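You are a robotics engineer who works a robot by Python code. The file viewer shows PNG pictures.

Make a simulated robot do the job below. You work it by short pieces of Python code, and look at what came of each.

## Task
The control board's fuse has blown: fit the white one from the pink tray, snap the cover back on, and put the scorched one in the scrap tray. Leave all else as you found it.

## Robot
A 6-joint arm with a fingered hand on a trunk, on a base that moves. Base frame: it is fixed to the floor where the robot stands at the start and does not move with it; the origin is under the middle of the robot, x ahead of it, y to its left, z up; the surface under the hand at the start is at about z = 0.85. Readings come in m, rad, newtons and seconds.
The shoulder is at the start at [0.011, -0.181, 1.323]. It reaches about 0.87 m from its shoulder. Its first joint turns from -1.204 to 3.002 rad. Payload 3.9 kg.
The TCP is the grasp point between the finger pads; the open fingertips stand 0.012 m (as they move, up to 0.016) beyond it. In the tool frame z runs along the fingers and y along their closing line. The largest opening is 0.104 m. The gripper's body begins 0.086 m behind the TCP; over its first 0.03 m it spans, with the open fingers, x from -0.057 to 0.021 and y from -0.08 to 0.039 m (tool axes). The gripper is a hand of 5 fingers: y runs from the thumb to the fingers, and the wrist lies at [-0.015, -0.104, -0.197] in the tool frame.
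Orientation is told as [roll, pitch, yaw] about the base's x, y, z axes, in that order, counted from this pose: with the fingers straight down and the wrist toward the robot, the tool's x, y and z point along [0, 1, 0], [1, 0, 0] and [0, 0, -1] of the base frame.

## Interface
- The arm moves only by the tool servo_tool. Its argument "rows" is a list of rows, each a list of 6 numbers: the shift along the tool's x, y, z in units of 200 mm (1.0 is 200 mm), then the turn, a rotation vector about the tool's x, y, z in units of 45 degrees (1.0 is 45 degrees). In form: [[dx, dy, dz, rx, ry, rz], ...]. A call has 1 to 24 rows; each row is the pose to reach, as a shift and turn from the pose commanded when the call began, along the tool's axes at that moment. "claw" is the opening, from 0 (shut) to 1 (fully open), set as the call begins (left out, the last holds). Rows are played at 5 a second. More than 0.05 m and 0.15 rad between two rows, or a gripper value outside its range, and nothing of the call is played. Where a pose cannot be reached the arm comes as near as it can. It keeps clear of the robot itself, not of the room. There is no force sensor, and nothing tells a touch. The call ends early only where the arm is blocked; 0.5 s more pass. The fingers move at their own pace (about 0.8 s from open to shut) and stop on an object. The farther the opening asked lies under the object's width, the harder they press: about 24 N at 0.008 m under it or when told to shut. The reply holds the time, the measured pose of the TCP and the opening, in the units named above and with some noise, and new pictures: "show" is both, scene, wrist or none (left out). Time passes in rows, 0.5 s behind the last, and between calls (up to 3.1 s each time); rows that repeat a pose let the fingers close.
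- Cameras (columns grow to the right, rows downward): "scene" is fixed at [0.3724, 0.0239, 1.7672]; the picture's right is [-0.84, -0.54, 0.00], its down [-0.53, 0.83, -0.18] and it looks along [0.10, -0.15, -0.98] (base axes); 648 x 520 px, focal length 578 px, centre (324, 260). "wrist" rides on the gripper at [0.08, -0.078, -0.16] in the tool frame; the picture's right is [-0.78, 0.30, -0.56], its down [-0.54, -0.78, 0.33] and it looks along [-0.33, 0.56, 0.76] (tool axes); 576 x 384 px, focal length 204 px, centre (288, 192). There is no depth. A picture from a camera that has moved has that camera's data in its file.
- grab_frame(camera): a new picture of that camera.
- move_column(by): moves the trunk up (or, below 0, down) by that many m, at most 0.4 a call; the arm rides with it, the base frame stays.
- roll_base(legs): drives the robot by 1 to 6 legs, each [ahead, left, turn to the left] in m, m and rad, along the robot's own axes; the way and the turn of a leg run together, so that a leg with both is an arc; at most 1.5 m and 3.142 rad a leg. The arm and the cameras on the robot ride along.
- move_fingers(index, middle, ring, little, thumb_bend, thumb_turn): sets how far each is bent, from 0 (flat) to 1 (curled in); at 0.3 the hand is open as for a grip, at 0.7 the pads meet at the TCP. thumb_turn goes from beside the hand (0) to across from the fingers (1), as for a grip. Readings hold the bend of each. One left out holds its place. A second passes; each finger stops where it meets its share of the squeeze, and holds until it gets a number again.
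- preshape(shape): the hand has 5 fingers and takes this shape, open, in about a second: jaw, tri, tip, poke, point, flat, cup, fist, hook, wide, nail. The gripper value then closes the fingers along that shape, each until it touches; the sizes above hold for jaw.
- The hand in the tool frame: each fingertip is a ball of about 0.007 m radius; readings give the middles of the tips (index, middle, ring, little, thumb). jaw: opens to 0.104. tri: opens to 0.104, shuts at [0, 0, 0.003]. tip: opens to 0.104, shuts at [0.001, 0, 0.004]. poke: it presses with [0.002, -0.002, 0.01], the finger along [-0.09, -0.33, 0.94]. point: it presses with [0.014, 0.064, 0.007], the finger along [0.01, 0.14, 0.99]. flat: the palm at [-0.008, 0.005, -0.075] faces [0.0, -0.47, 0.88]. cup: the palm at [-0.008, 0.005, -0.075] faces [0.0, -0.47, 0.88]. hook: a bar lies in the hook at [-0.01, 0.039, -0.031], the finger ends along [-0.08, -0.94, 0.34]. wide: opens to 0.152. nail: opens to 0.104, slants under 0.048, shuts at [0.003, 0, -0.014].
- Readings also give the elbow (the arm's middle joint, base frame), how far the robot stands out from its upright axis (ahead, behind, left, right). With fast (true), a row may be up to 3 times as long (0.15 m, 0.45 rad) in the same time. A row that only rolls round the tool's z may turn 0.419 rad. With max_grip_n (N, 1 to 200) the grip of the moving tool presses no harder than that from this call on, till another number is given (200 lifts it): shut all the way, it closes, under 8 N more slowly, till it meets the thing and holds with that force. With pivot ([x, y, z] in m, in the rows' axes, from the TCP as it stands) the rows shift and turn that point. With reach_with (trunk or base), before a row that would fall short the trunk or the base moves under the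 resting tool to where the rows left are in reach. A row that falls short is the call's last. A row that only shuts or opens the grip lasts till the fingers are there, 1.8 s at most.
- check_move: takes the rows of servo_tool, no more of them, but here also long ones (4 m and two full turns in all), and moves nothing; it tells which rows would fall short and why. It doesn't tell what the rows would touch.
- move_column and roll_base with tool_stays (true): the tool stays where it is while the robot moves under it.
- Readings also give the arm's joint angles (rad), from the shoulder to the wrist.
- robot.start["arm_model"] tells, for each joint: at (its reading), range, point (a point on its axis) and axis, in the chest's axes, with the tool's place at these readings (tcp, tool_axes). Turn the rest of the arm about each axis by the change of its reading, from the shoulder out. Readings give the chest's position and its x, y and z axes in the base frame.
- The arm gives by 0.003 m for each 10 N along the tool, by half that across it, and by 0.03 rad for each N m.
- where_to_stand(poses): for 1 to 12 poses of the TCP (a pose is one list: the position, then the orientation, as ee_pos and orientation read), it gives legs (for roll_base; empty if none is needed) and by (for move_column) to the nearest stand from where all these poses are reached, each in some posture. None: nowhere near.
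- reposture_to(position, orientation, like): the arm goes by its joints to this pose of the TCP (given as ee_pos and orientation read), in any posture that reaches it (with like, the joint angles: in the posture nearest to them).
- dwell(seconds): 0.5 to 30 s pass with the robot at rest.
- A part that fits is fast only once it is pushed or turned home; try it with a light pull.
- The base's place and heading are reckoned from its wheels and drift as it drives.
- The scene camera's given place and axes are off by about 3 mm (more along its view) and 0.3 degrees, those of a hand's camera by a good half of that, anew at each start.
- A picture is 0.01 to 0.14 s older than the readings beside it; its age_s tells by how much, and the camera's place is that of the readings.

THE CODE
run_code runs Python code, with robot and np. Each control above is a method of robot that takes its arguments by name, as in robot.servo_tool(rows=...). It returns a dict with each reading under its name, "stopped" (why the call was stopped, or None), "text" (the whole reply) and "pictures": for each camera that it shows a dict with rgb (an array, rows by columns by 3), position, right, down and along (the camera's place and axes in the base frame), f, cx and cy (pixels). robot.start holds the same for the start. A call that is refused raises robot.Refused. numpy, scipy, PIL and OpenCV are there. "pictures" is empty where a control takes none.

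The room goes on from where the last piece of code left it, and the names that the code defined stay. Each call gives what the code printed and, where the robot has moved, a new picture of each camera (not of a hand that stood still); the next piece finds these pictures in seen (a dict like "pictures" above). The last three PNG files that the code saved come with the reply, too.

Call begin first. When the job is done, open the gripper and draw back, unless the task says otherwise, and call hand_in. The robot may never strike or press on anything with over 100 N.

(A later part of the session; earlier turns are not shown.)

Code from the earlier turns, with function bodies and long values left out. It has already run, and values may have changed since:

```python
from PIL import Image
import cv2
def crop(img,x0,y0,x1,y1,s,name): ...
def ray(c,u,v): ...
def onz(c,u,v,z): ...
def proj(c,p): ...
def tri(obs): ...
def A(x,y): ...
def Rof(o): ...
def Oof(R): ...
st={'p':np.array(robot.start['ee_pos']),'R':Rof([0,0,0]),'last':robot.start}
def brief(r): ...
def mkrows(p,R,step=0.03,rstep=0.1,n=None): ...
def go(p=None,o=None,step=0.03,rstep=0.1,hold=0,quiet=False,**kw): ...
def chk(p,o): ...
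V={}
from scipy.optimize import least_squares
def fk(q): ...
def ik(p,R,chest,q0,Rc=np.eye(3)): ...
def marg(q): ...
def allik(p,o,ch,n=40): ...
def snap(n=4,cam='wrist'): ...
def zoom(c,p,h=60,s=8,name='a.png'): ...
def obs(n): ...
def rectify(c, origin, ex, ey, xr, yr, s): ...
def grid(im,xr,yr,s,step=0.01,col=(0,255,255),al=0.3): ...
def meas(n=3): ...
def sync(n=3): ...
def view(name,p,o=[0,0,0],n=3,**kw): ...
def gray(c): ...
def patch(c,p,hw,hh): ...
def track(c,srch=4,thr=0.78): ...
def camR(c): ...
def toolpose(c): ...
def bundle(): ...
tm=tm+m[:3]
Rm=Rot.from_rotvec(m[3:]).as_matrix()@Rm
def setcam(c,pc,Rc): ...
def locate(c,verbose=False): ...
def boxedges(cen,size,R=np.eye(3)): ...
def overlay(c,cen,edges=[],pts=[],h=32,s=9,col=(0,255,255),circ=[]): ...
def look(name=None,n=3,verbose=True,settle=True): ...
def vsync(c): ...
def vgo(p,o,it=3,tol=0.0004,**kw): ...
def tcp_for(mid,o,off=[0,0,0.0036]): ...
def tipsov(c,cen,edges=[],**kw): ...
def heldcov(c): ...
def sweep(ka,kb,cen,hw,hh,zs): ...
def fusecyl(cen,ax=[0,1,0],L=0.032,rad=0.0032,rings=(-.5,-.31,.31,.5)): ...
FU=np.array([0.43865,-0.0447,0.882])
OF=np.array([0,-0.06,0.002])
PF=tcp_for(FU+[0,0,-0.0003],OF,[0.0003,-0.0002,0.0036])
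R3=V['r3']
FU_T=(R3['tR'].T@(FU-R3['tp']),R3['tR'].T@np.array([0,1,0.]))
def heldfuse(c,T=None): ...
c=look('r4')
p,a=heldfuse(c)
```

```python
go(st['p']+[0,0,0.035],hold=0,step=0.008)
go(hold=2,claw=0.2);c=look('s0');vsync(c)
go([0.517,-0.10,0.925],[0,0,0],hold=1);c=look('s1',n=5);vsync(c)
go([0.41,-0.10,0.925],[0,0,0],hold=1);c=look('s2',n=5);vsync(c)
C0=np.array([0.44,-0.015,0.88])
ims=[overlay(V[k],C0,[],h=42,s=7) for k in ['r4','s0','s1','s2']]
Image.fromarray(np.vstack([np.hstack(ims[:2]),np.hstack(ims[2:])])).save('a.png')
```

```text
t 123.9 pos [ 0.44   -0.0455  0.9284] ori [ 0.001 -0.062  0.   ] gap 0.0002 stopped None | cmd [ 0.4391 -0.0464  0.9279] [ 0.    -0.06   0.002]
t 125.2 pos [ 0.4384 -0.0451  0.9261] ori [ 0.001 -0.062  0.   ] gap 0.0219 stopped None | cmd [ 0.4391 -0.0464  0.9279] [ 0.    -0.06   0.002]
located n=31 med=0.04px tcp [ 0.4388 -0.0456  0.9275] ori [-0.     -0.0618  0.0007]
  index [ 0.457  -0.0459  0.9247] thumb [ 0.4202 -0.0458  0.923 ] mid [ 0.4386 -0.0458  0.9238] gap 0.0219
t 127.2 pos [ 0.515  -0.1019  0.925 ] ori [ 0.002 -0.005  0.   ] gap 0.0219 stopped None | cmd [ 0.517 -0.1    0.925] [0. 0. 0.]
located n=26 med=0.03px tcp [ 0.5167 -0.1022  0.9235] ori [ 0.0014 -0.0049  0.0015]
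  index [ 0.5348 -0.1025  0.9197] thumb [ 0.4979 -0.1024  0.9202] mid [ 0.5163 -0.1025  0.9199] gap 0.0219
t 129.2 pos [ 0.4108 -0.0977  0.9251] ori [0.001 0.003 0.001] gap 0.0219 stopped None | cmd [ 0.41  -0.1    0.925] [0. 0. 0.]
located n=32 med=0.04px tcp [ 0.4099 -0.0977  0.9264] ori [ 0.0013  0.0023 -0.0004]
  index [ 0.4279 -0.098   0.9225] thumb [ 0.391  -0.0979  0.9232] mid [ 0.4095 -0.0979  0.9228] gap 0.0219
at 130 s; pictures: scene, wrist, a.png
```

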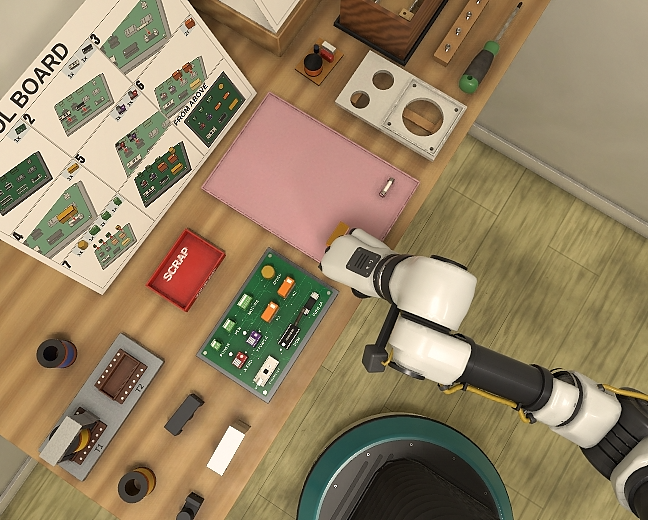

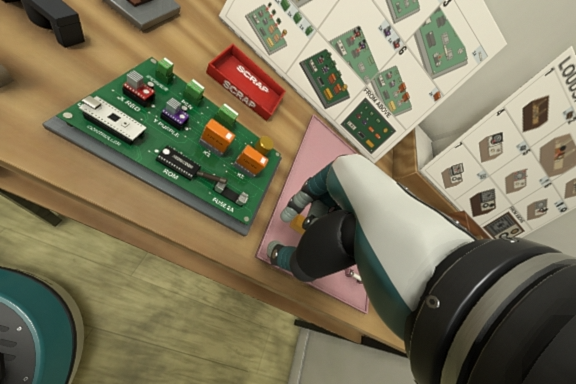

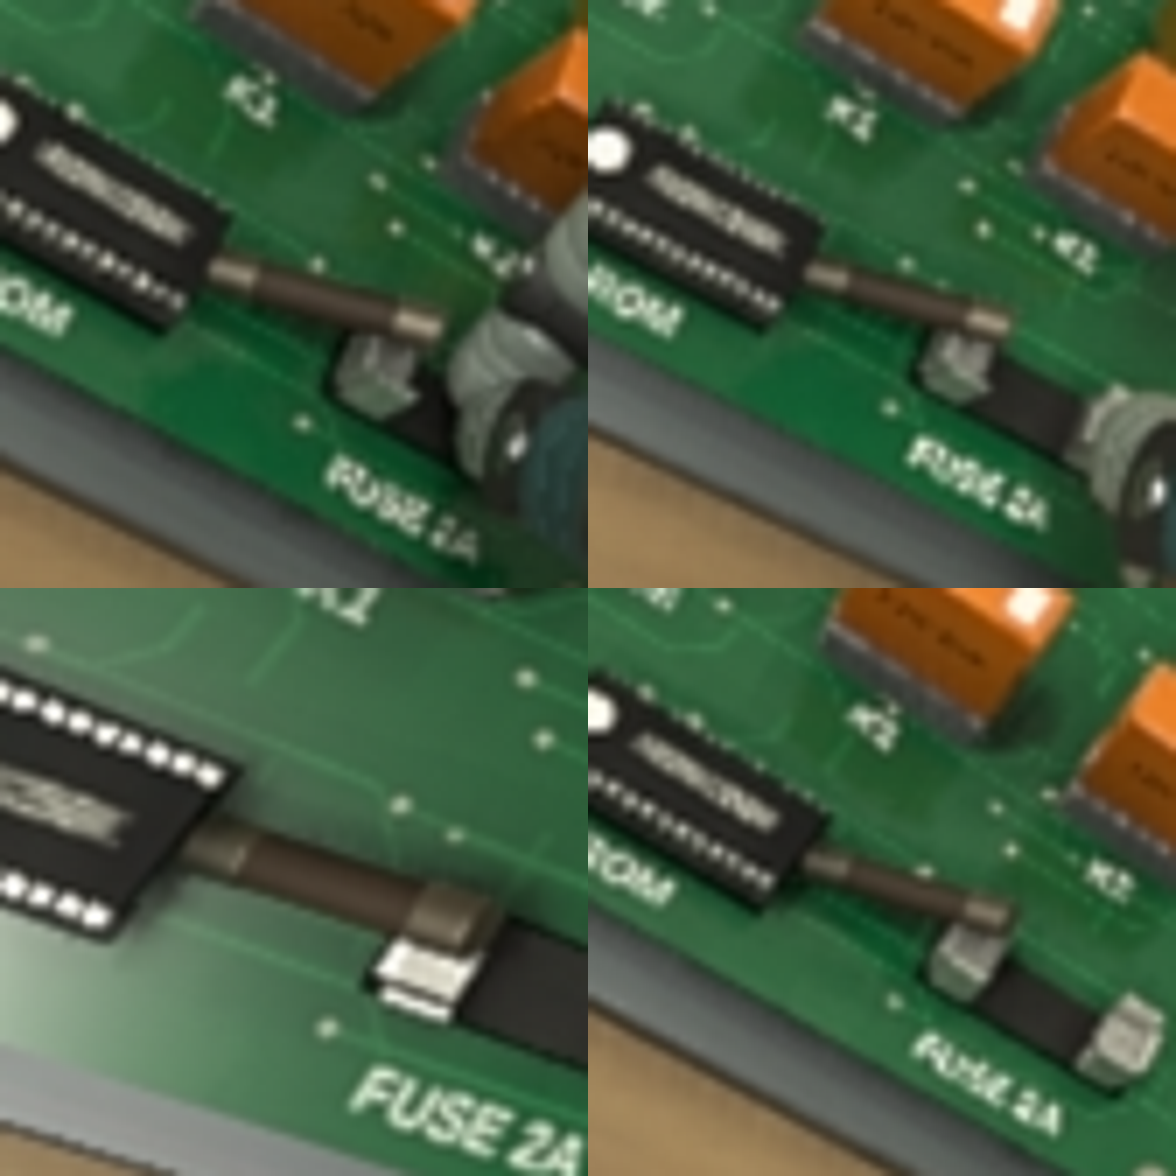

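```python
def zobs(k,cen,h,s,X,Y):
    c=V[k];u,v=proj(c,cen);return (c,int(u-h)+X/s,int(v-h)+Y/s)
L=tri([zobs('r4',C0,42,7,232,270),zobs('s0',C0,42,7,240,277),zobs('s1',C0,42,7,215,260),zobs('s2',C0,42,7,238,275)])
Rr=tri([zobs('r4',C0,42,7,418,324),zobs('s0',C0,42,7,400,321),zobs('s1',C0,42,7,447,329),zobs('s2',C0,42,7,400,327)])
print(L,Rr,np.linalg.norm(L[0]-Rr[0]))
cen=(L[0]+Rr[0])/2;ax=L[0]-Rr[0];ax/=np.linalg.norm(ax);print(cen,ax)
ims=[overlay(V[k],cen,fusecyl(cen,ax),h=32,s=9) for k in ['r4','s0','s1','s2']]
Image.fromarray(np.vstack([np.hstack(ims[:2]),np.hstack(ims[2:])])).save('a.png')
```

```text
(array([ 0.4399, -0.0064,  0.8766]), [array([-0.0238,  0.0639]), array([-0.3196, -0.3767]), array([0.217 , 0.5852]), array([ 0.1838, -0.0696])]) (array([ 0.4416, -0.0296,  0.887 ]), [array([-0.3699, -0.0828]), array([-0.0025, -0.0496]), array([0.2222, 0.5071]), array([ 0.1604, -0.2128])]) 0.025452000239260555
[ 0.4407 -0.018   0.8818] [-0.064   0.9116 -0.4061]
at 130 s; pictures: a.png
```

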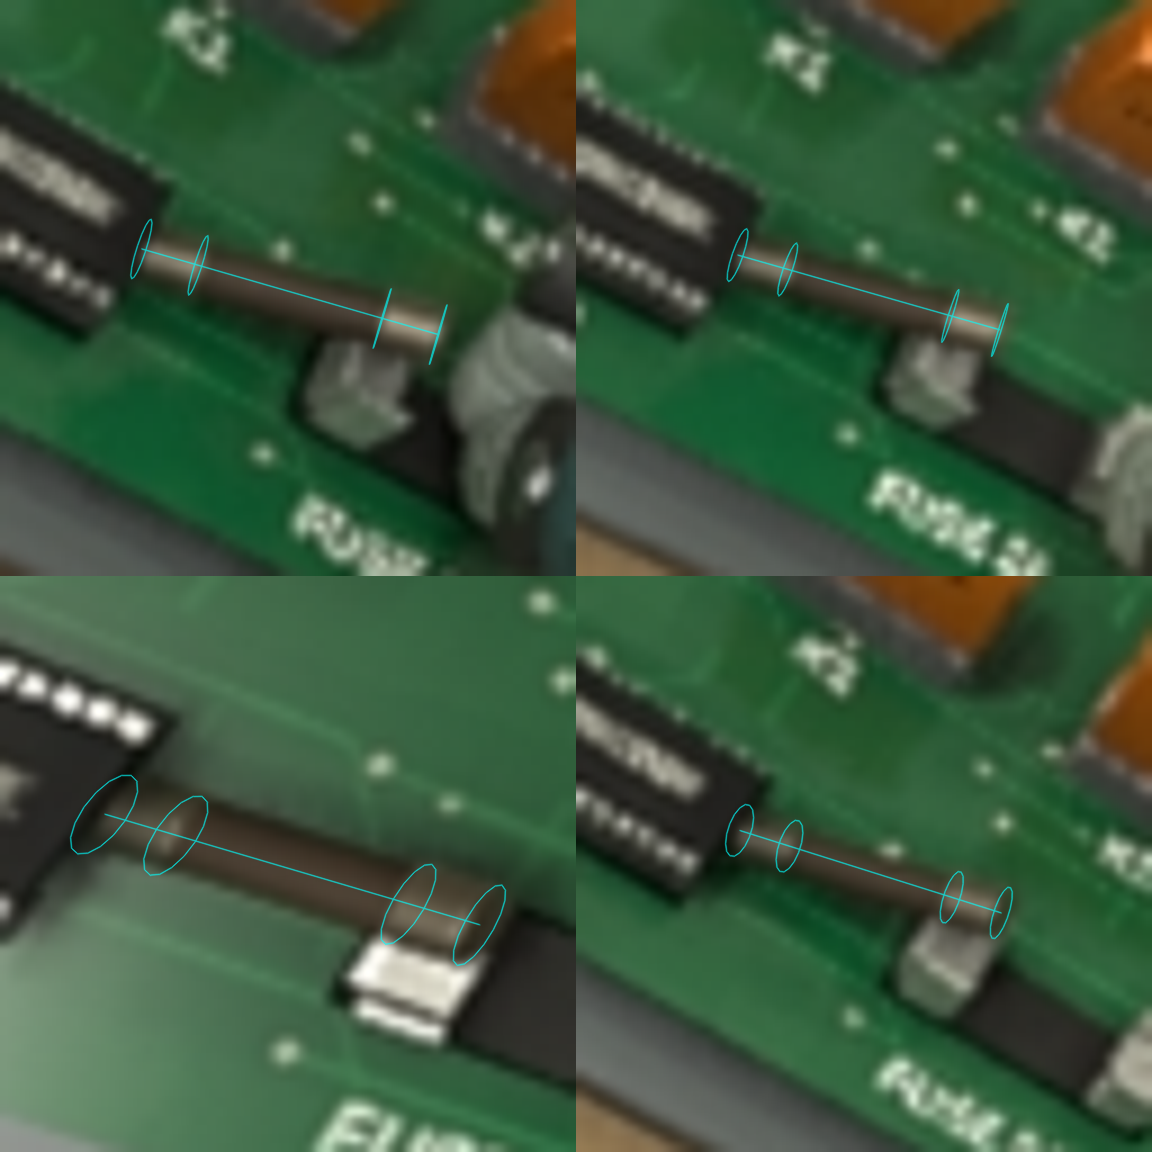

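```python
OC=np.array([0.4406,-0.0178,0.8816]);OA=ax.copy()
OO=np.array([0,-0.06,0.06])
TOFF=[0.0013,-0.0002,0.0035]
PO=tcp_for(OC+[0,0.0003,-0.0005],OO,TOFF);print(PO)
go(PO+[0,0,0.04],OO,hold=2,claw=0.145,step=0.02);c=look();vsync(c)
go(PO+[0,0,0.014],OO,hold=1,step=0.006);c=look();im1=tipsov(c,OC,fusecyl(OC,OA),h=35,s=9)
e=c['tp']-st['p']
go(PO-e*0.7,OO,hold=1,step=0.003);c=look('o1');im2=tipsov(c,OC,fusecyl(OC,OA),h=35,s=9)
Image.fromarray(np.hstack([im1,im2])).save('a.png')
```

```text
[ 0.4407 -0.0188  0.8846]
t 131.4 pos [ 0.4419 -0.0193  0.9233] ori [-0.002 -0.054  0.054] gap 0.0138 stopped None | cmd [ 0.4407 -0.0188  0.9246] [-0.   -0.06  0.06]
located n=30 med=0.04px tcp [ 0.4419 -0.0185  0.9236] ori [-0.0016 -0.0537  0.0543]
  index [ 0.456  -0.0169  0.9203] thumb [ 0.4275 -0.0201  0.9202] mid [ 0.4418 -0.0185  0.9203] gap 0.014
t 133.3 pos [ 0.4393 -0.0198  0.8994] ori [ 0.003 -0.059  0.063] gap 0.014 stopped None | cmd [ 0.4407 -0.0188  0.8986] [-0.   -0.06  0.06]
located n=25 med=0.05px tcp [ 0.4391 -0.0197  0.8992] ori [ 0.0042 -0.0618  0.0628]
  index [ 0.4532 -0.0179  0.8961] thumb [ 0.4247 -0.0214  0.8957] mid [ 0.4389 -0.0197  0.8959] gap 0.014
t 135.2 pos [ 0.4407 -0.0193  0.8852] ori [ 0.003 -0.062  0.063] gap 0.014 stopped None | cmd [ 0.4418 -0.0182  0.8842] [-0.   -0.06  0.06]
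located n=22 med=0.05px tcp [ 0.4407 -0.0189  0.8857] ori [ 0.0029 -0.0617  0.0622]
  index [ 0.4548 -0.0171  0.8825] thumb [ 0.4262 -0.0206  0.8822] mid [ 0.4405 -0.0188  0.8823] gap 0.014
at 136 s; pictures: scene, wrist, a.png
```

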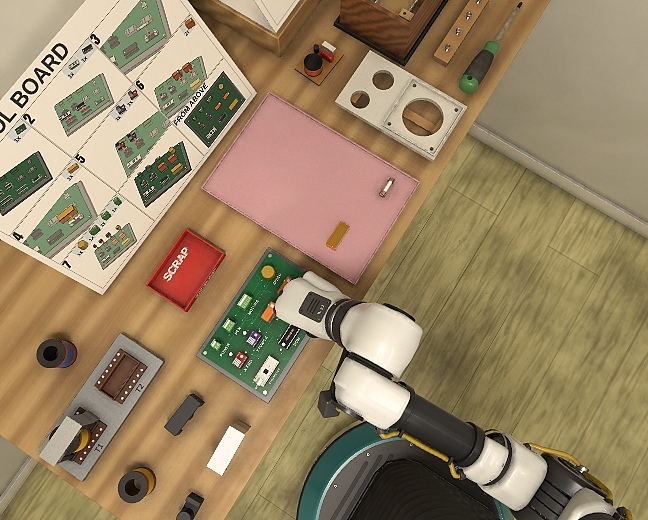

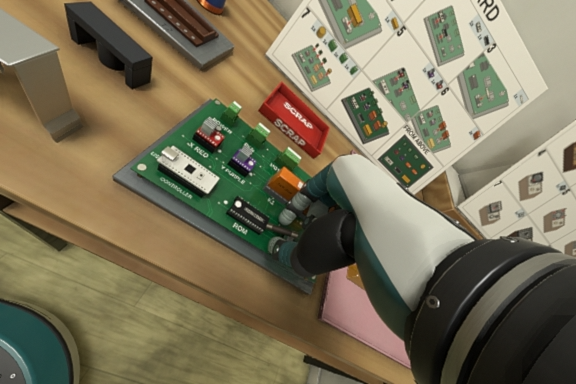

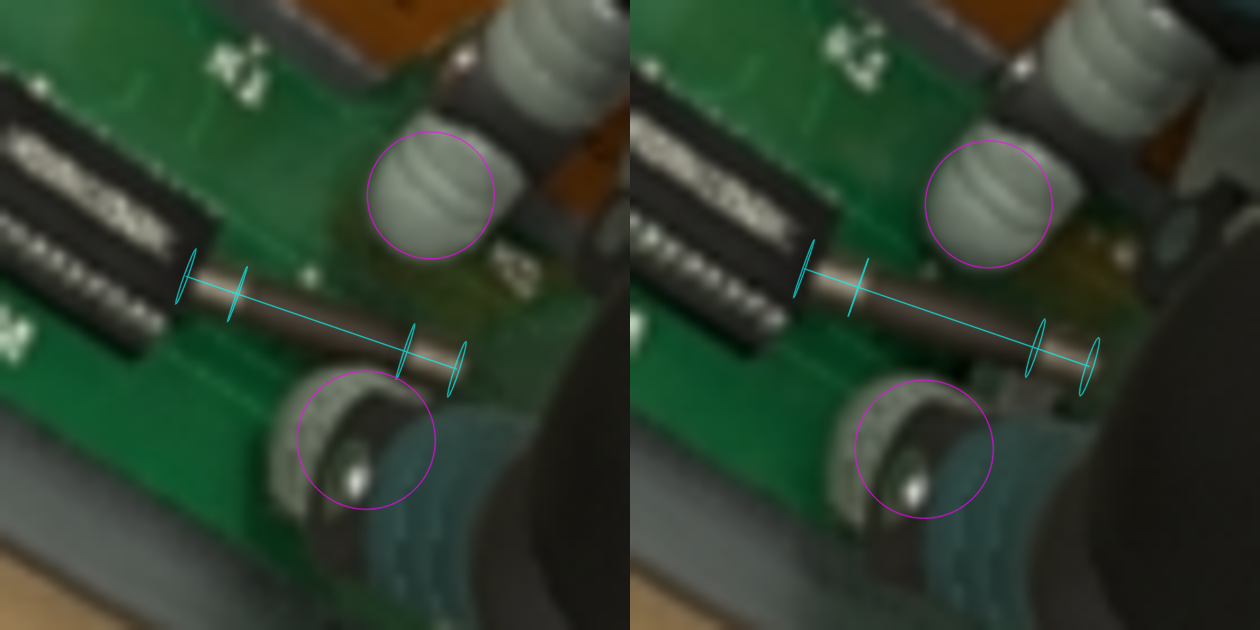

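```python
go(st['p']+[0,0.0003,-0.0009],hold=1);c=look('o2')
r=go(hold=8,claw=0.0,max_grip_n=5);c=look('o3');print(st['last']['fingertips'])
Image.fromarray(np.hstack([overlay(c,OC,[],h=35,s=9),tipsov(c,OC,fusecyl(OC,OA),h=35,s=9)])).save('a.png')
```

```text
t 136.4 pos [ 0.4407 -0.0173  0.8847] ori [ 0.003 -0.062  0.063] gap 0.0173 stopped None | cmd [ 0.4418 -0.0179  0.8833] [-0.   -0.06  0.06]
located n=22 med=0.03px tcp [ 0.441  -0.0184  0.8852] ori [ 0.0033 -0.0622  0.0624]
  index [ 0.4551 -0.0167  0.8821] thumb [ 0.4265 -0.0194  0.881 ] mid [ 0.4408 -0.018   0.8815] gap 0.0155
t 139.5 pos [ 0.4403 -0.0172  0.8849] ori [ 0.003 -0.062  0.063] gap 0.0003 stopped None | cmd [ 0.4418 -0.0179  0.8833] [-0.   -0.06  0.06]
located n=25 med=0.04px tcp [ 0.4409 -0.0184  0.885 ] ori [ 0.0028 -0.0615  0.0624]
  index [ 0.4482 -0.0172  0.8815] thumb [ 0.4318 -0.0193  0.8817] mid [ 0.44   -0.0183  0.8816] gap 0.0003
[[0.0007, 0.0071, 0.004], [-0.0078, -0.0027, -0.0569], [-0.0246, -0.0055, -0.0643], [-0.0369, -0.0061, -0.0693], [-0.0003, -0.0093, 0.0027]]
at 140 s; pictures: scene, wrist, a.png
```

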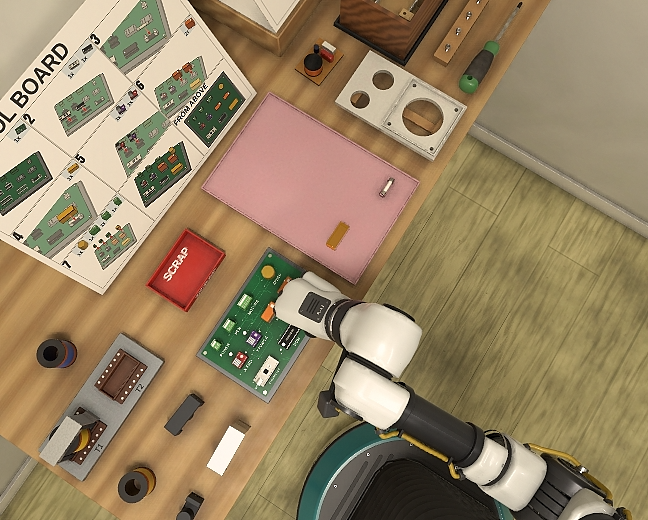

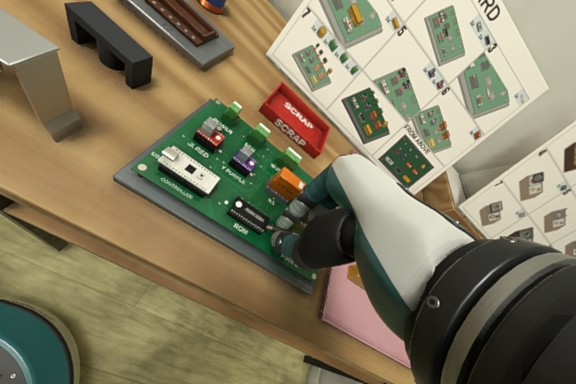

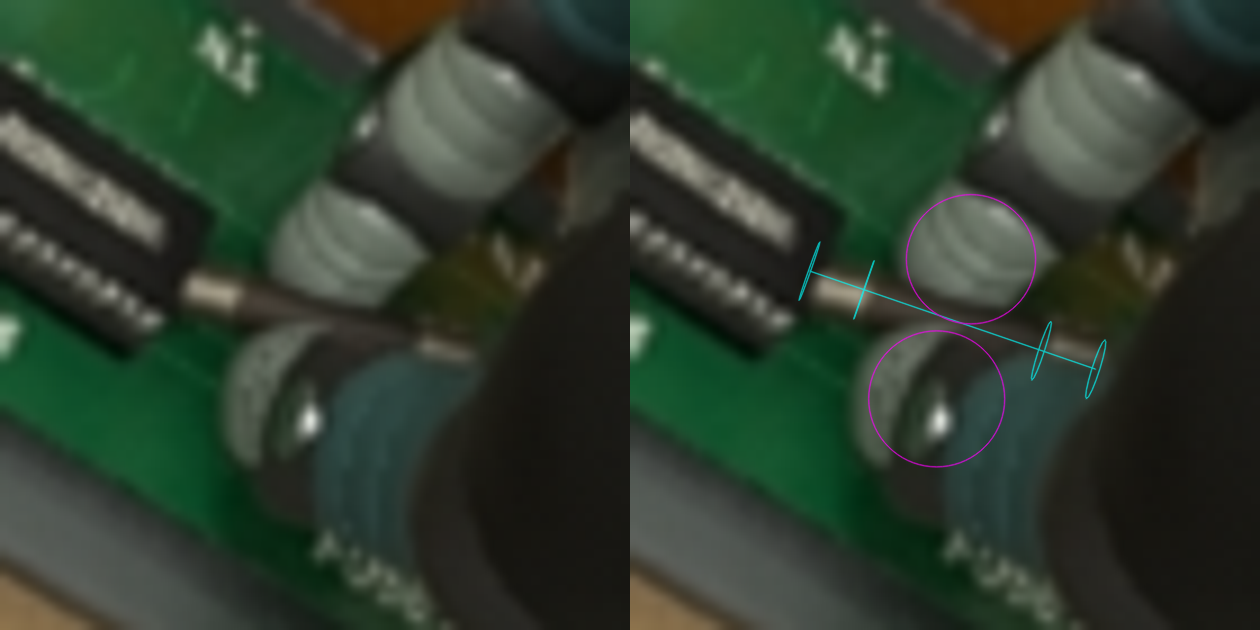

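```python
go(st['p']+[0,0,0.012],hold=1,step=0.002);c=look('o4');print(st['last']['fingertips'],st['last']['bend'])
Image.fromarray(np.hstack([overlay(V['o3'],V['o3']['tp'],[],h=35,s=9),overlay(c,c['tp'],[],h=35,s=9)])).save('a.png')
```

```text
t 141.6 pos [ 0.44   -0.0186  0.8969] ori [ 0.003 -0.062  0.063] gap 0.0007 stopped None | cmd [ 0.4418 -0.0179  0.8953] [-0.   -0.06  0.06]
located n=26 med=0.05px tcp [ 0.4402 -0.0186  0.8962] ori [ 0.0046 -0.0616  0.0624]
  index [ 0.4484 -0.0169  0.8926] thumb [ 0.4311 -0.0195  0.8929] mid [ 0.4397 -0.0182  0.8927] gap 0.0007
[[0.0012, 0.0081, 0.0041], [-0.0078, -0.0027, -0.0569], [-0.0246, -0.0055, -0.0643], [-0.0369, -0.0061, -0.0693], [-0.0003, -0.0093, 0.0027]] [0.68, 1.0, 1.0, 1.0, 0.69, 1.0]
at 142 s; pictures: scene, wrist, a.png
```

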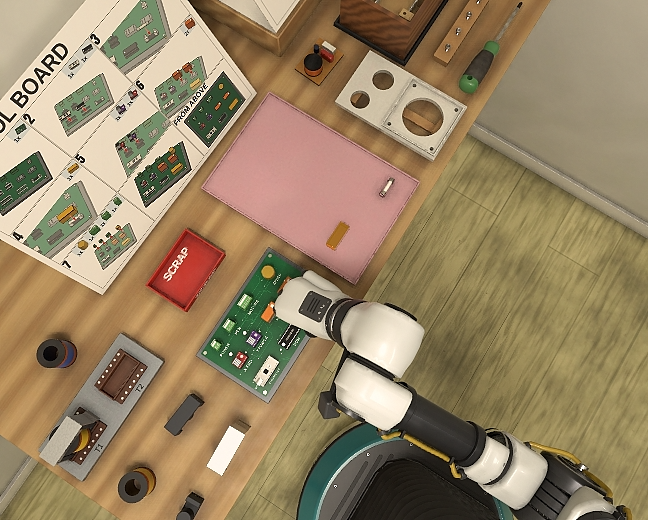

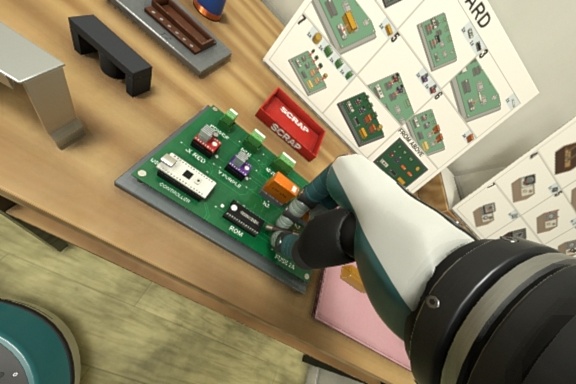

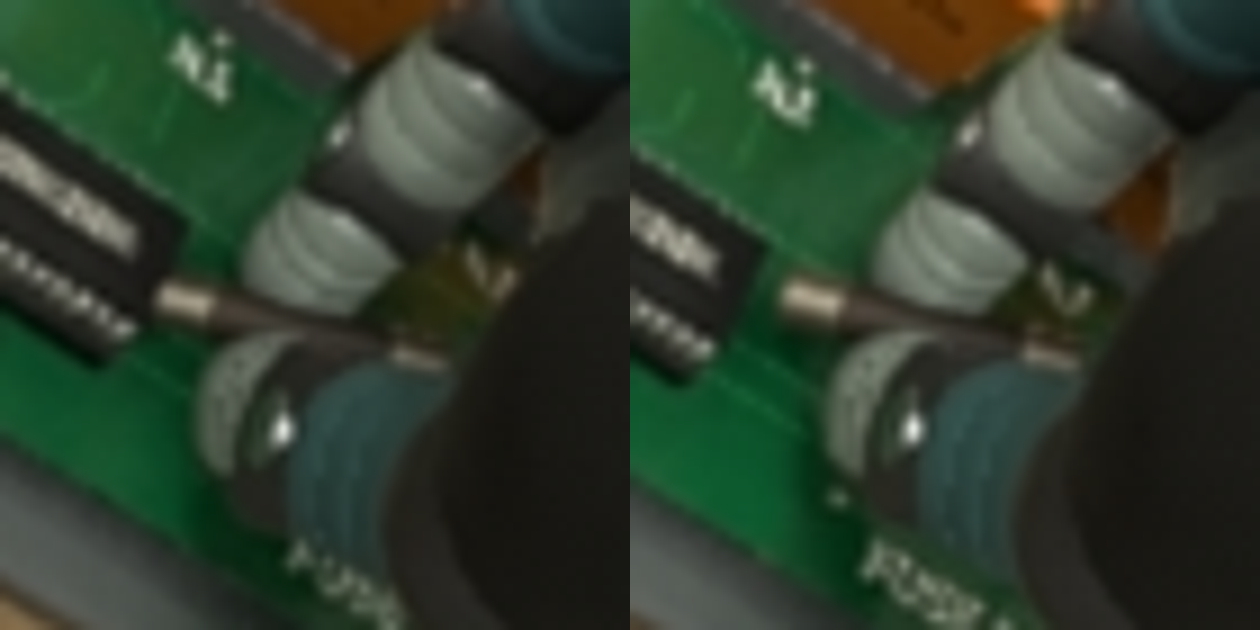

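```python
go(st['p']+[0,0,0.03],hold=0,step=0.006);c=look('o5');vsync(c)
go([0.45,-0.11,0.925],[0,-0.06,0.0],step=0.015,hold=0)
go([0.52,-0.20,0.90],[0,-0.06,0.0],step=0.015,hold=1);c=look('o6');print(st['last']['fingertips'],st['last']['bend'])
Image.fromarray(np.hstack([overlay(V['o5'],V['o5']['tp'],[],h=35,s=9),overlay(c,c['tp'],[],h=35,s=9)])).save('a.png')
```

```text
t 143.4 pos [ 0.4398 -0.0178  0.9257] ori [ 0.003 -0.062  0.063] gap 0.0007 stopped None | cmd [ 0.4418 -0.0179  0.9253] [-0.   -0.06  0.06]
located n=29 med=0.04px tcp [ 0.4405 -0.0183  0.9254] ori [ 0.0038 -0.061   0.0624]
  index [ 0.4488 -0.0166  0.9218] thumb [ 0.4314 -0.0192  0.9221] mid [ 0.4401 -0.0179  0.922 ] gap 0.0007
t 145.7 pos [ 0.4506 -0.1117  0.9266] ori [ 0.001 -0.063  0.   ] gap 0.0 stopped None | cmd [ 0.45  -0.11   0.925] [ 0.   -0.06  0.  ]
t 148.1 pos [ 0.5217 -0.2008  0.9013] ori [-0.001 -0.063  0.   ] gap 0.0 stopped None | cmd [ 0.52 -0.2   0.9 ] [ 0.   -0.06  0.  ]
few marks 4
  index [ 0.5278 -0.1986  0.8974] thumb [ 0.5114 -0.2003  0.8975] mid [ 0.5196 -0.1995  0.8974] gap 0.0
[[0.0014, 0.007, 0.0038], [-0.0078, -0.0027, -0.0569], [-0.0244, -0.0053, -0.0635], [-0.0369, -0.0061, -0.0693], [-0.0003, -0.0093, 0.0027]] [0.68, 1.0, 1.0, 1.0, 0.7, 1.0]
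at 149 s; pictures: scene, wrist, a.png
```

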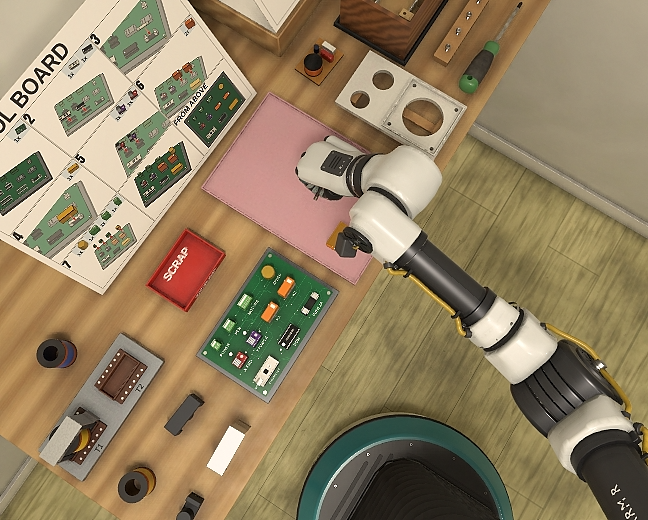

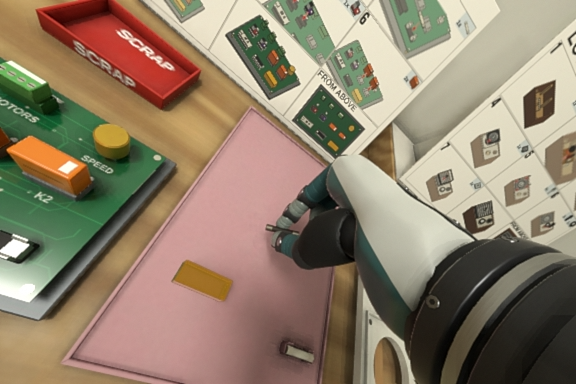

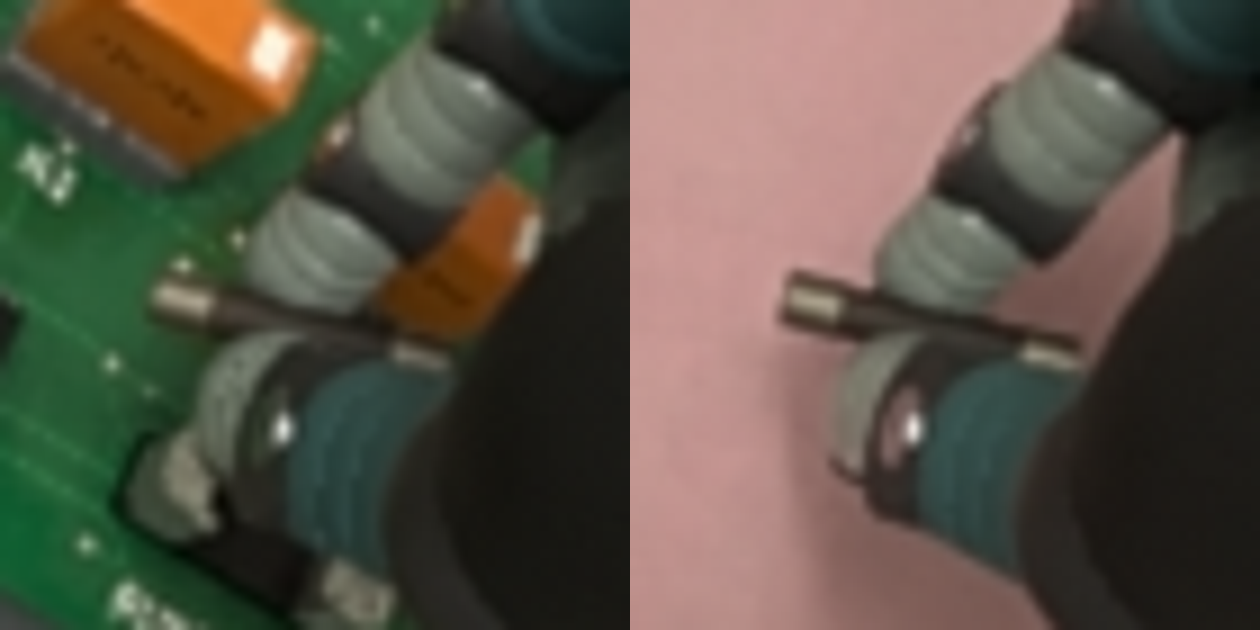

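```python
go([0.52,-0.20,0.875],step=0.008,hold=0)
r=go([0.52,-0.20,0.8648],step=0.002,hold=1);c=look('o7')
r=go(hold=3,claw=0.12);c2=look('o8')
go(st['p']+[0,0,0.05],step=0.008,hold=1);c3=look('o9')
Image.fromarray(np.hstack([overlay(x,[0.52,-0.2,0.86],[],h=35,s=6) for x in (c,c2,c3)])).save('a.png')
```

```text
t 149.8 pos [ 0.5196 -0.2002  0.8754] ori [ 0.001 -0.063  0.   ] gap 0.0 stopped None | cmd [ 0.52  -0.2    0.875] [ 0.   -0.06  0.  ]
t 151.3 pos [ 0.5211 -0.1995  0.8655] ori [-0.003 -0.064  0.   ] gap 0.0 stopped None | cmd [ 0.52   -0.2     0.8648] [ 0.   -0.06  0.  ]
few marks 4
  index [ 0.5276 -0.199   0.8634] thumb [ 0.5112 -0.2007  0.8635] mid [ 0.5194 -0.1998  0.8634] gap 0.0
t 153.7 pos [ 0.5211 -0.199   0.8657] ori [-0.002 -0.063 -0.001] gap 0.0123 stopped None | cmd [ 0.52   -0.2     0.8648] [ 0.   -0.06  0.  ]
few marks 4
  index [ 0.5331 -0.199   0.8633] thumb [ 0.5048 -0.1998  0.8635] mid [ 0.5189 -0.1994  0.8634] gap 0.0129
t 156.0 pos [ 0.5225 -0.1992  0.9156] ori [-0.002 -0.063 -0.001] gap 0.0118 stopped None | cmd [ 0.52   -0.2     0.9148] [ 0.   -0.06  0.  ]
located n=7 med=0.08px tcp [ 0.5211 -0.2006  0.9154] ori [-0.0004 -0.0637 -0.0003]
  index [ 0.534  -0.1997  0.9119] thumb [ 0.5074 -0.2006  0.9117] mid [ 0.5207 -0.2001  0.9118] gap 0.0118
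at 157 s; pictures: scene, wrist, a.png
```

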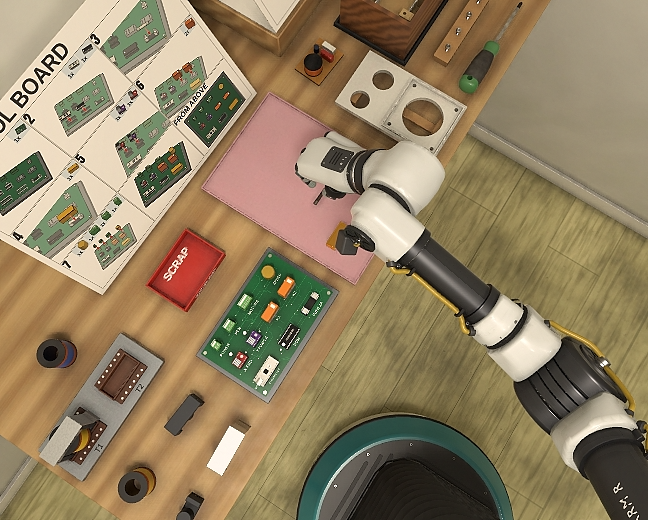

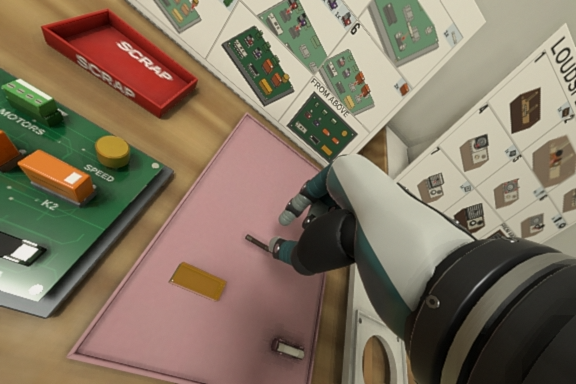

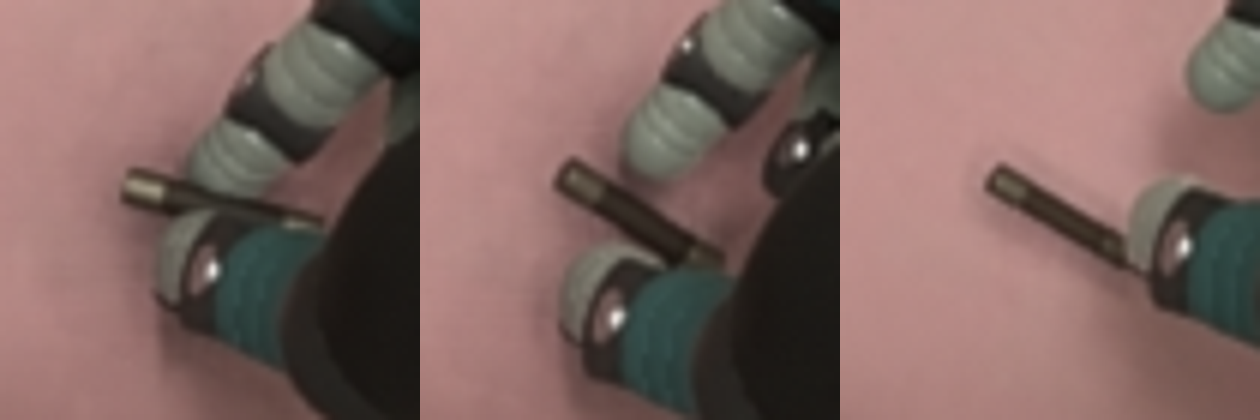

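```python
vsync(c3)
NF=np.array([0.4385,-0.274,0.864])
for k,p,o in [('n0',[0.41,-0.22,0.92],[0,0,0]),('n1',[0.40,-0.31,0.93],[0,0,0]),('n2',[0.51,-0.335,0.93],[0,0,0]),('n3',[0.49,-0.27,0.915],[0,0,0.7]),('n4',[0.42,-0.30,0.92],[0,-0.3,-0.5]),('n5',[0.45,-0.285,0.915],[0,-0.06,0])]:
    go(p,o,hold=1,rstep=0.07,step=0.025);c=look(k,n=5)
ims=[overlay(V['n%d'%i],NF,fusecyl(NF),h=30,s=7) for i in range(6)]
Image.fromarray(np.vstack([np.hstack(ims[:3]),np.hstack(ims[3:])])).save('a.png')
ims=[overlay(V['n%d'%i],NF,[],h=30,s=7) for i in range(6)]
Image.fromarray(np.vstack([np.hstack(ims[:3]),np.hstack(ims[3:])])).save('b.png')
```

```text
t 158.3 pos [ 0.4083 -0.2201  0.9218] ori [-0.005 -0.005 -0.001] gap 0.0118 stopped None | cmd [ 0.41 -0.22  0.92] [0. 0. 0.]
located n=16 med=0.06px tcp [ 0.408  -0.2202  0.9218] ori [-0.005  -0.0025 -0.0031]
  index [ 0.4207 -0.2194  0.9175] thumb [ 0.3942 -0.2202  0.9188] mid [ 0.4074 -0.2198  0.9181] gap 0.0118
t 160.7 pos [ 0.3989 -0.3087  0.9297] ori [-0.004 -0.005 -0.001] gap 0.0118 stopped None | cmd [ 0.4  -0.31  0.93] [0. 0. 0.]
located n=6 med=0.09px tcp [ 0.3982 -0.3085  0.9302] ori [-0.0027 -0.0013 -0.0039]
  index [ 0.4108 -0.3076  0.9259] thumb [ 0.3843 -0.3084  0.9273] mid [ 0.3975 -0.308   0.9266] gap 0.0118
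t 162.9 pos [ 0.5103 -0.333   0.9298] ori [-0.001  0.    -0.001] gap 0.0118 stopped None | cmd [ 0.51  -0.335  0.93 ] [0. 0. 0.]
few marks 0
  index [ 0.5235 -0.3318  0.925 ] thumb [ 0.497  -0.3327  0.9264] mid [ 0.5102 -0.3323  0.9257] gap 0.0118
t 166.5 pos [ 0.4891 -0.2691  0.9162] ori [-0.003  0.003  0.699] gap 0.0118 stopped None | cmd [ 0.49  -0.27   0.915] [0.  0.  0.7]
located n=14 med=0.04px tcp [ 0.4895 -0.2697  0.9158] ori [0.0002 0.003  0.6987]
  index [ 0.4985 -0.2609  0.9115] thumb [ 0.4788 -0.2786  0.9129] mid [ 0.4887 -0.2697  0.9122] gap 0.0118
t 171.7 pos [ 0.419  -0.2989  0.9205] ori [ 0.002 -0.297 -0.499] gap 0.0118 stopped None | cmd [ 0.42 -0.3   0.92] [-0.  -0.3 -0.5]
few marks 0
  index [ 0.4316 -0.3048  0.92  ] thumb [ 0.4085 -0.2933  0.9136] mid [ 0.4201 -0.299   0.9168] gap 0.0118
t 174.4 pos [ 0.4489 -0.2855  0.9178] ori [ 0.001 -0.056  0.001] gap 0.0118 stopped None | cmd [ 0.45  -0.285  0.915] [ 0.   -0.06  0.  ]
few marks 3
  index [ 0.4617 -0.2848  0.9127] thumb [ 0.4352 -0.2857  0.9126] mid [ 0.4484 -0.2852  0.9127] gap 0.0118
at 175 s; pictures: scene, wrist, a.png, b.png
```

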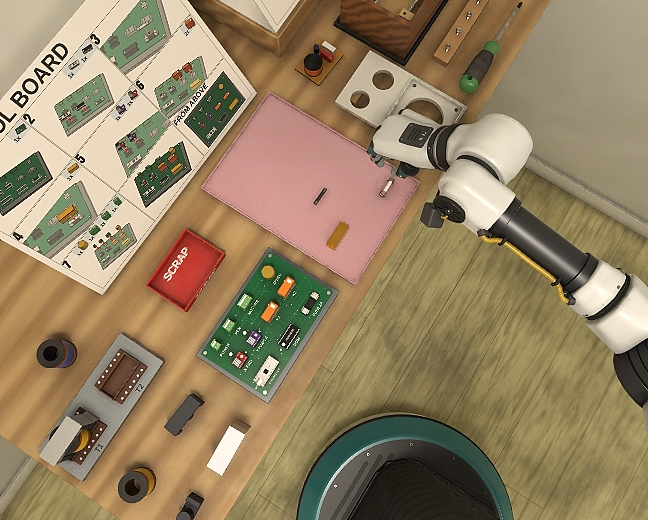

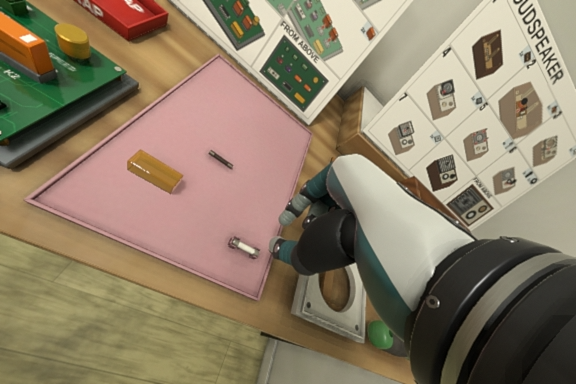

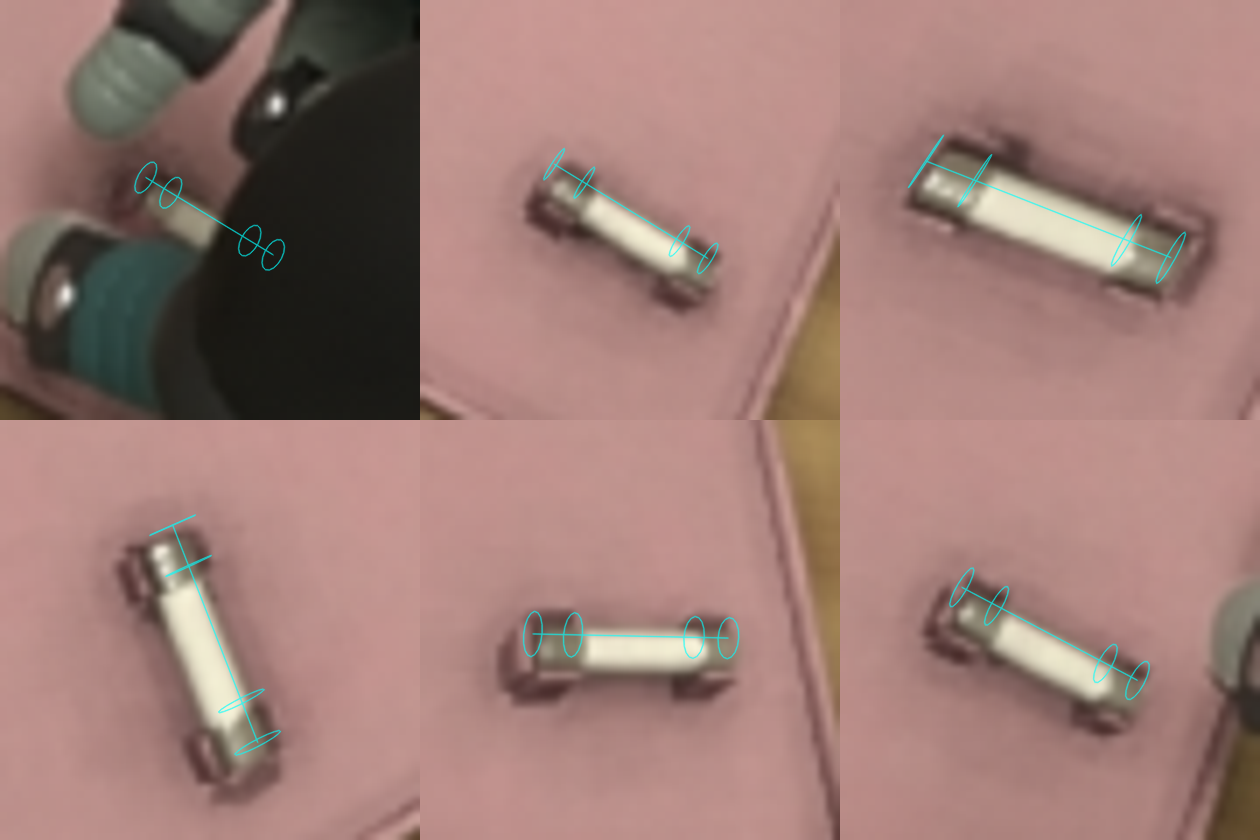

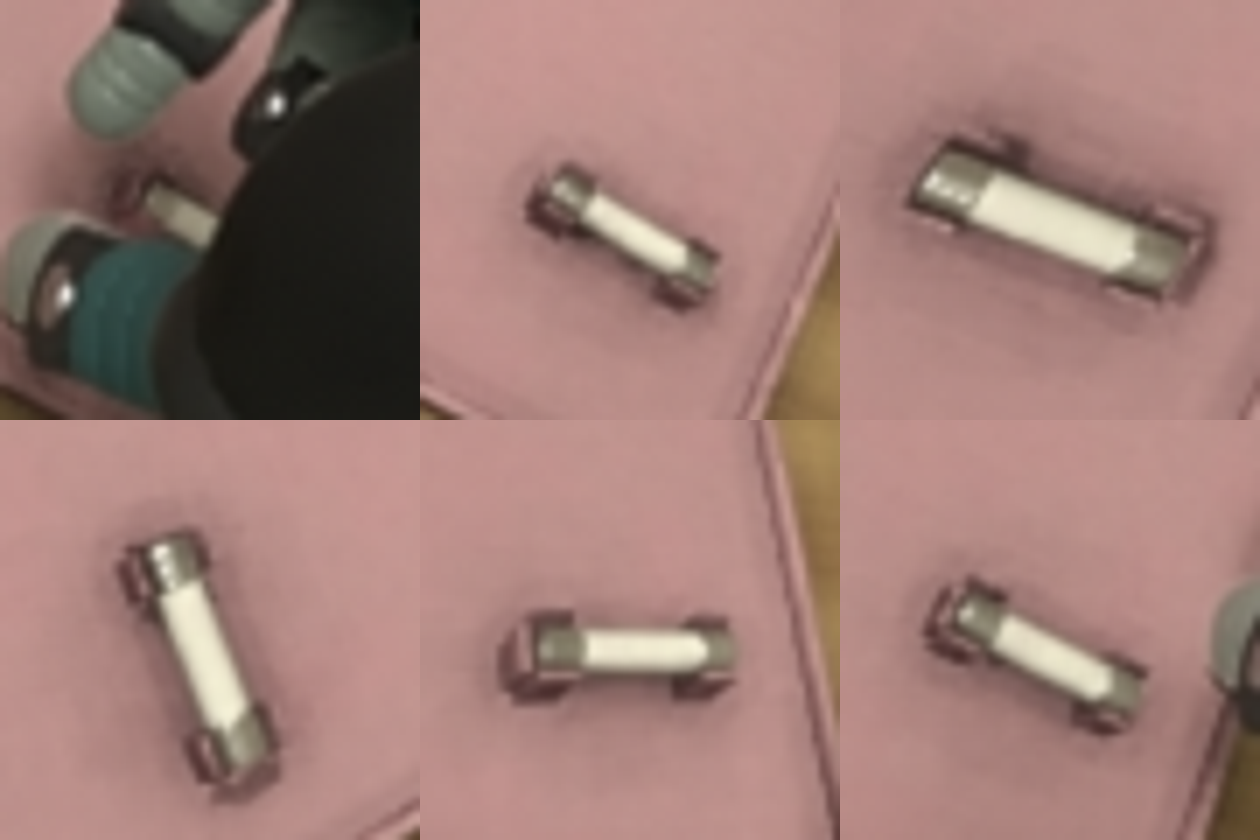

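```python
def rays(c,x0,y0,w,h,ss=4):
    U,Vv=np.meshgrid(x0+(np.arange(w*ss)+.5)/ss,y0+(np.arange(h*ss)+.5)/ss)
    D=c['along']+((U-c['cx'])/c['f'])[...,None]*c['right']+((Vv-c['cy'])/c['f'])[...,None]*c['down']
    return D/np.linalg.norm(D,axis=2,keepdims=True)
def cylmask(o,D,cen,ax,rad,t0,t1,soft=0.00015):
    oc=o-cen;Dp=D-(D@ax)[...,None]*ax;op=oc-(oc@ax)*ax
    a=(Dp*Dp).sum(-1);b=Dp@op;dist=np.sqrt(np.maximum(op@op-b*b/a,0))
    t=-b/a-np.sqrt(np.maximum(rad**2-dist**2,0)/a);s=oc@ax+t*(D@ax)
    sg=lambda x:np.clip(.5+x/(2*soft),0,1)
    return sg(rad-dist)*sg(s-t0)*sg(t1-s)
def down(m,ss=4,sig=0.6):
    m=cv2.GaussianBlur(m.astype(np.float32),(0,0),sig*ss);return m.reshape(m.shape[0]//ss,ss,-1,ss).mean((1,3))
ks=['n1','n2','n3','n4','n5'];Dd={}
for k in ks:
    c=V[k]
    if c['n']<10:
        p,R=toolpose({**c,'position':c['nom'][0],'right':c['nom'][1][:,0],'down':c['nom'][1][:,1],'along':c['nom'][1][:,2]});setcam(c,p+R@tm,R@Rm);c['tp']=p;c['tR']=R
    u,v=proj(c,NF);x0=int(u-26);y0=int(v-26);im=c['rgb'][y0:y0+52,x0:x0+52].astype(float)
    Dd[k]=(rays(c,x0,y0,52,52),np.clip((im[...,1]-150)/(218-150),0,1))
def axof(yaw,tilt): return np.array([-np.sin(yaw)*np.cos(tilt),np.cos(yaw)*np.cos(tilt),np.sin(tilt)])
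def res(x):
    out=[]
    for i,k in enumerate(ks):
        m=down(cylmask(V[k]['position']+x[7+3*i:10+3*i]/1000,Dd[k][0],x[:3]/1000,axof(x[3]/100,x[4]/100),x[5]/1000,-x[6]/2000,x[6]/2000))
        out.append((m-Dd[k][1]).ravel()/0.15)
    out.append(x[7:]/0.5)
    return np.concatenate(out)
s=least_squares(res,np.r_[437.5,-274.5,861,0,0,3,19.5,np.zeros(15)],diff_step=None,x_scale=1.0,jac='3-point',max_nfev=30) if False else None
def lsq(res,x0,h=0.05,it=15):
    x=np.array(x0,float);lam=1e-3;r=res(x)
    for _ in range(it):
        J=np.array([(res(x+h*e)-res(x-h*e))/(2*h) for e in np.eye(len(x))]).T
        H=J.T@J;g=J.T@r
        for t in range(6):
            d=-np.linalg.solve(H+lam*np.diag(np.diag(H))+1e-9*np.eye(len(x)),g);r2=res(x+d)
            if r2@r2<r@r: x=x+d;r=r2;lam/=5;break
            lam*=8
        else: break
        if np.abs(d).max()<0.003: break
    return x,r,H
x,r_,H=lsq(res,np.r_[437.5,-274.5,861,0,0,3,19.5,np.zeros(15)])
print(x,np.sqrt(np.diag(np.linalg.inv(H)))[:7])
NF=x[:3]/1000;NA=axof(x[3]/100,x[4]/100)
ims=[overlay(V['n%d'%i],NF,fusecyl(NF,NA),h=30,s=7) for i in range(6)]
Image.fromarray(np.vstack([np.hstack(ims[:3]),np.hstack(ims[3:])])).save('a.png')
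```

```text
[ 437.0302 -275.9521  862.0818    0.3042    1.7896    2.296    19.553    -0.1781    0.2057    0.3215   -0.2124   -0.2635   -0.2038    0.367
   -0.0206   -0.6006   -0.3247   -0.2658    0.1787    0.3484    0.3443    0.3041] [0.3199 0.2932 0.7614 0.4316 1.3962 0.0182 0.118 ]
at 175 s; pictures: a.png
```

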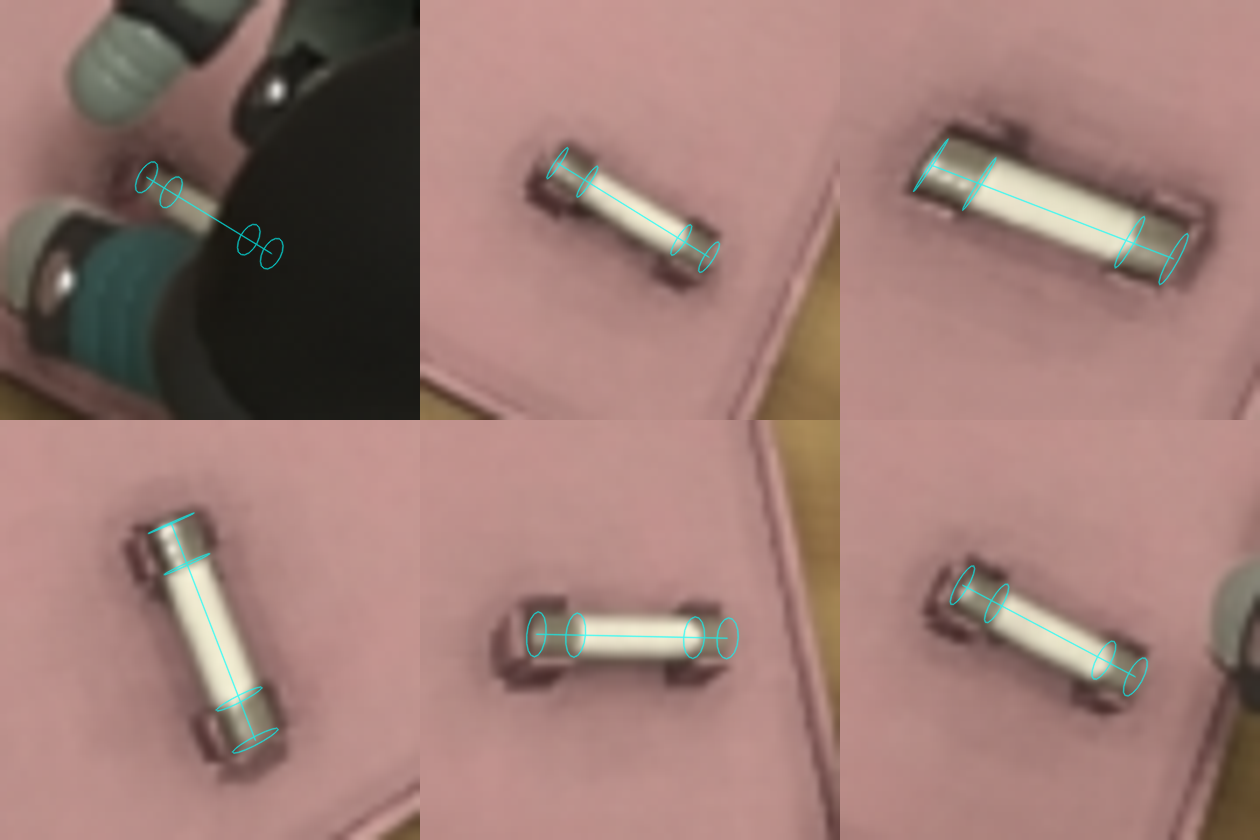

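```python
def look2(name=None,n=4):
    c=look(name,n=n,verbose=False)
    if c['n']<10:
        setcam(c,*c['nom']);p,R=toolpose(c);setcam(c,p+R@tm,R@Rm);c['tp']=p;c['tR']=R
        c['ti']=c['tp']+c['tR']@c['tips'][0];c['tt']=c['tp']+c['tR']@c['tips'][4]
    print('n',c['n'],'tcp',c['tp'],'ori',Oof(c['tR']),'gap',c['gap'],'tips',c['tips'][[0,4]].ravel())
    return c
ON=np.array([0,-0.06,0.003])
PN=tcp_for(NF,ON,[0.0013,-0.0003,0.0035]);print(PN)
c=V['n5'];vsync(c)
go(PN+[0,0,0.03],ON,hold=1,step=0.01,claw=0.16)
go(PN+[0,0,0.012],ON,hold=1,step=0.005);c=look2('m0')
Image.fromarray(np.hstack([overlay(c,NF,[],h=35,s=9),tipsov(c,NF,fusecyl(NF,NA),h=35,s=9)])).save('a.png')
```

```text
[ 0.4371 -0.2773  0.8656]
t 175.9 pos [ 0.4368 -0.2769  0.8943] ori [-0.006 -0.063  0.001] gap 0.0149 stopped None | cmd [ 0.4371 -0.2773  0.8956] [ 0.    -0.06   0.003]
t 177.5 pos [ 0.4361 -0.2751  0.8758] ori [-0.004 -0.062  0.   ] gap 0.0149 stopped None | cmd [ 0.4371 -0.2773  0.8776] [ 0.    -0.06   0.003]
few marks 2
n 2 tcp [ 0.4369 -0.2752  0.8763] ori [-0.0044 -0.0607 -0.0001] gap 0.0149 tips [ 0.0008  0.0154  0.004  -0.0009 -0.0155  0.0023]
at 178 s; pictures: scene, wrist, a.png
```

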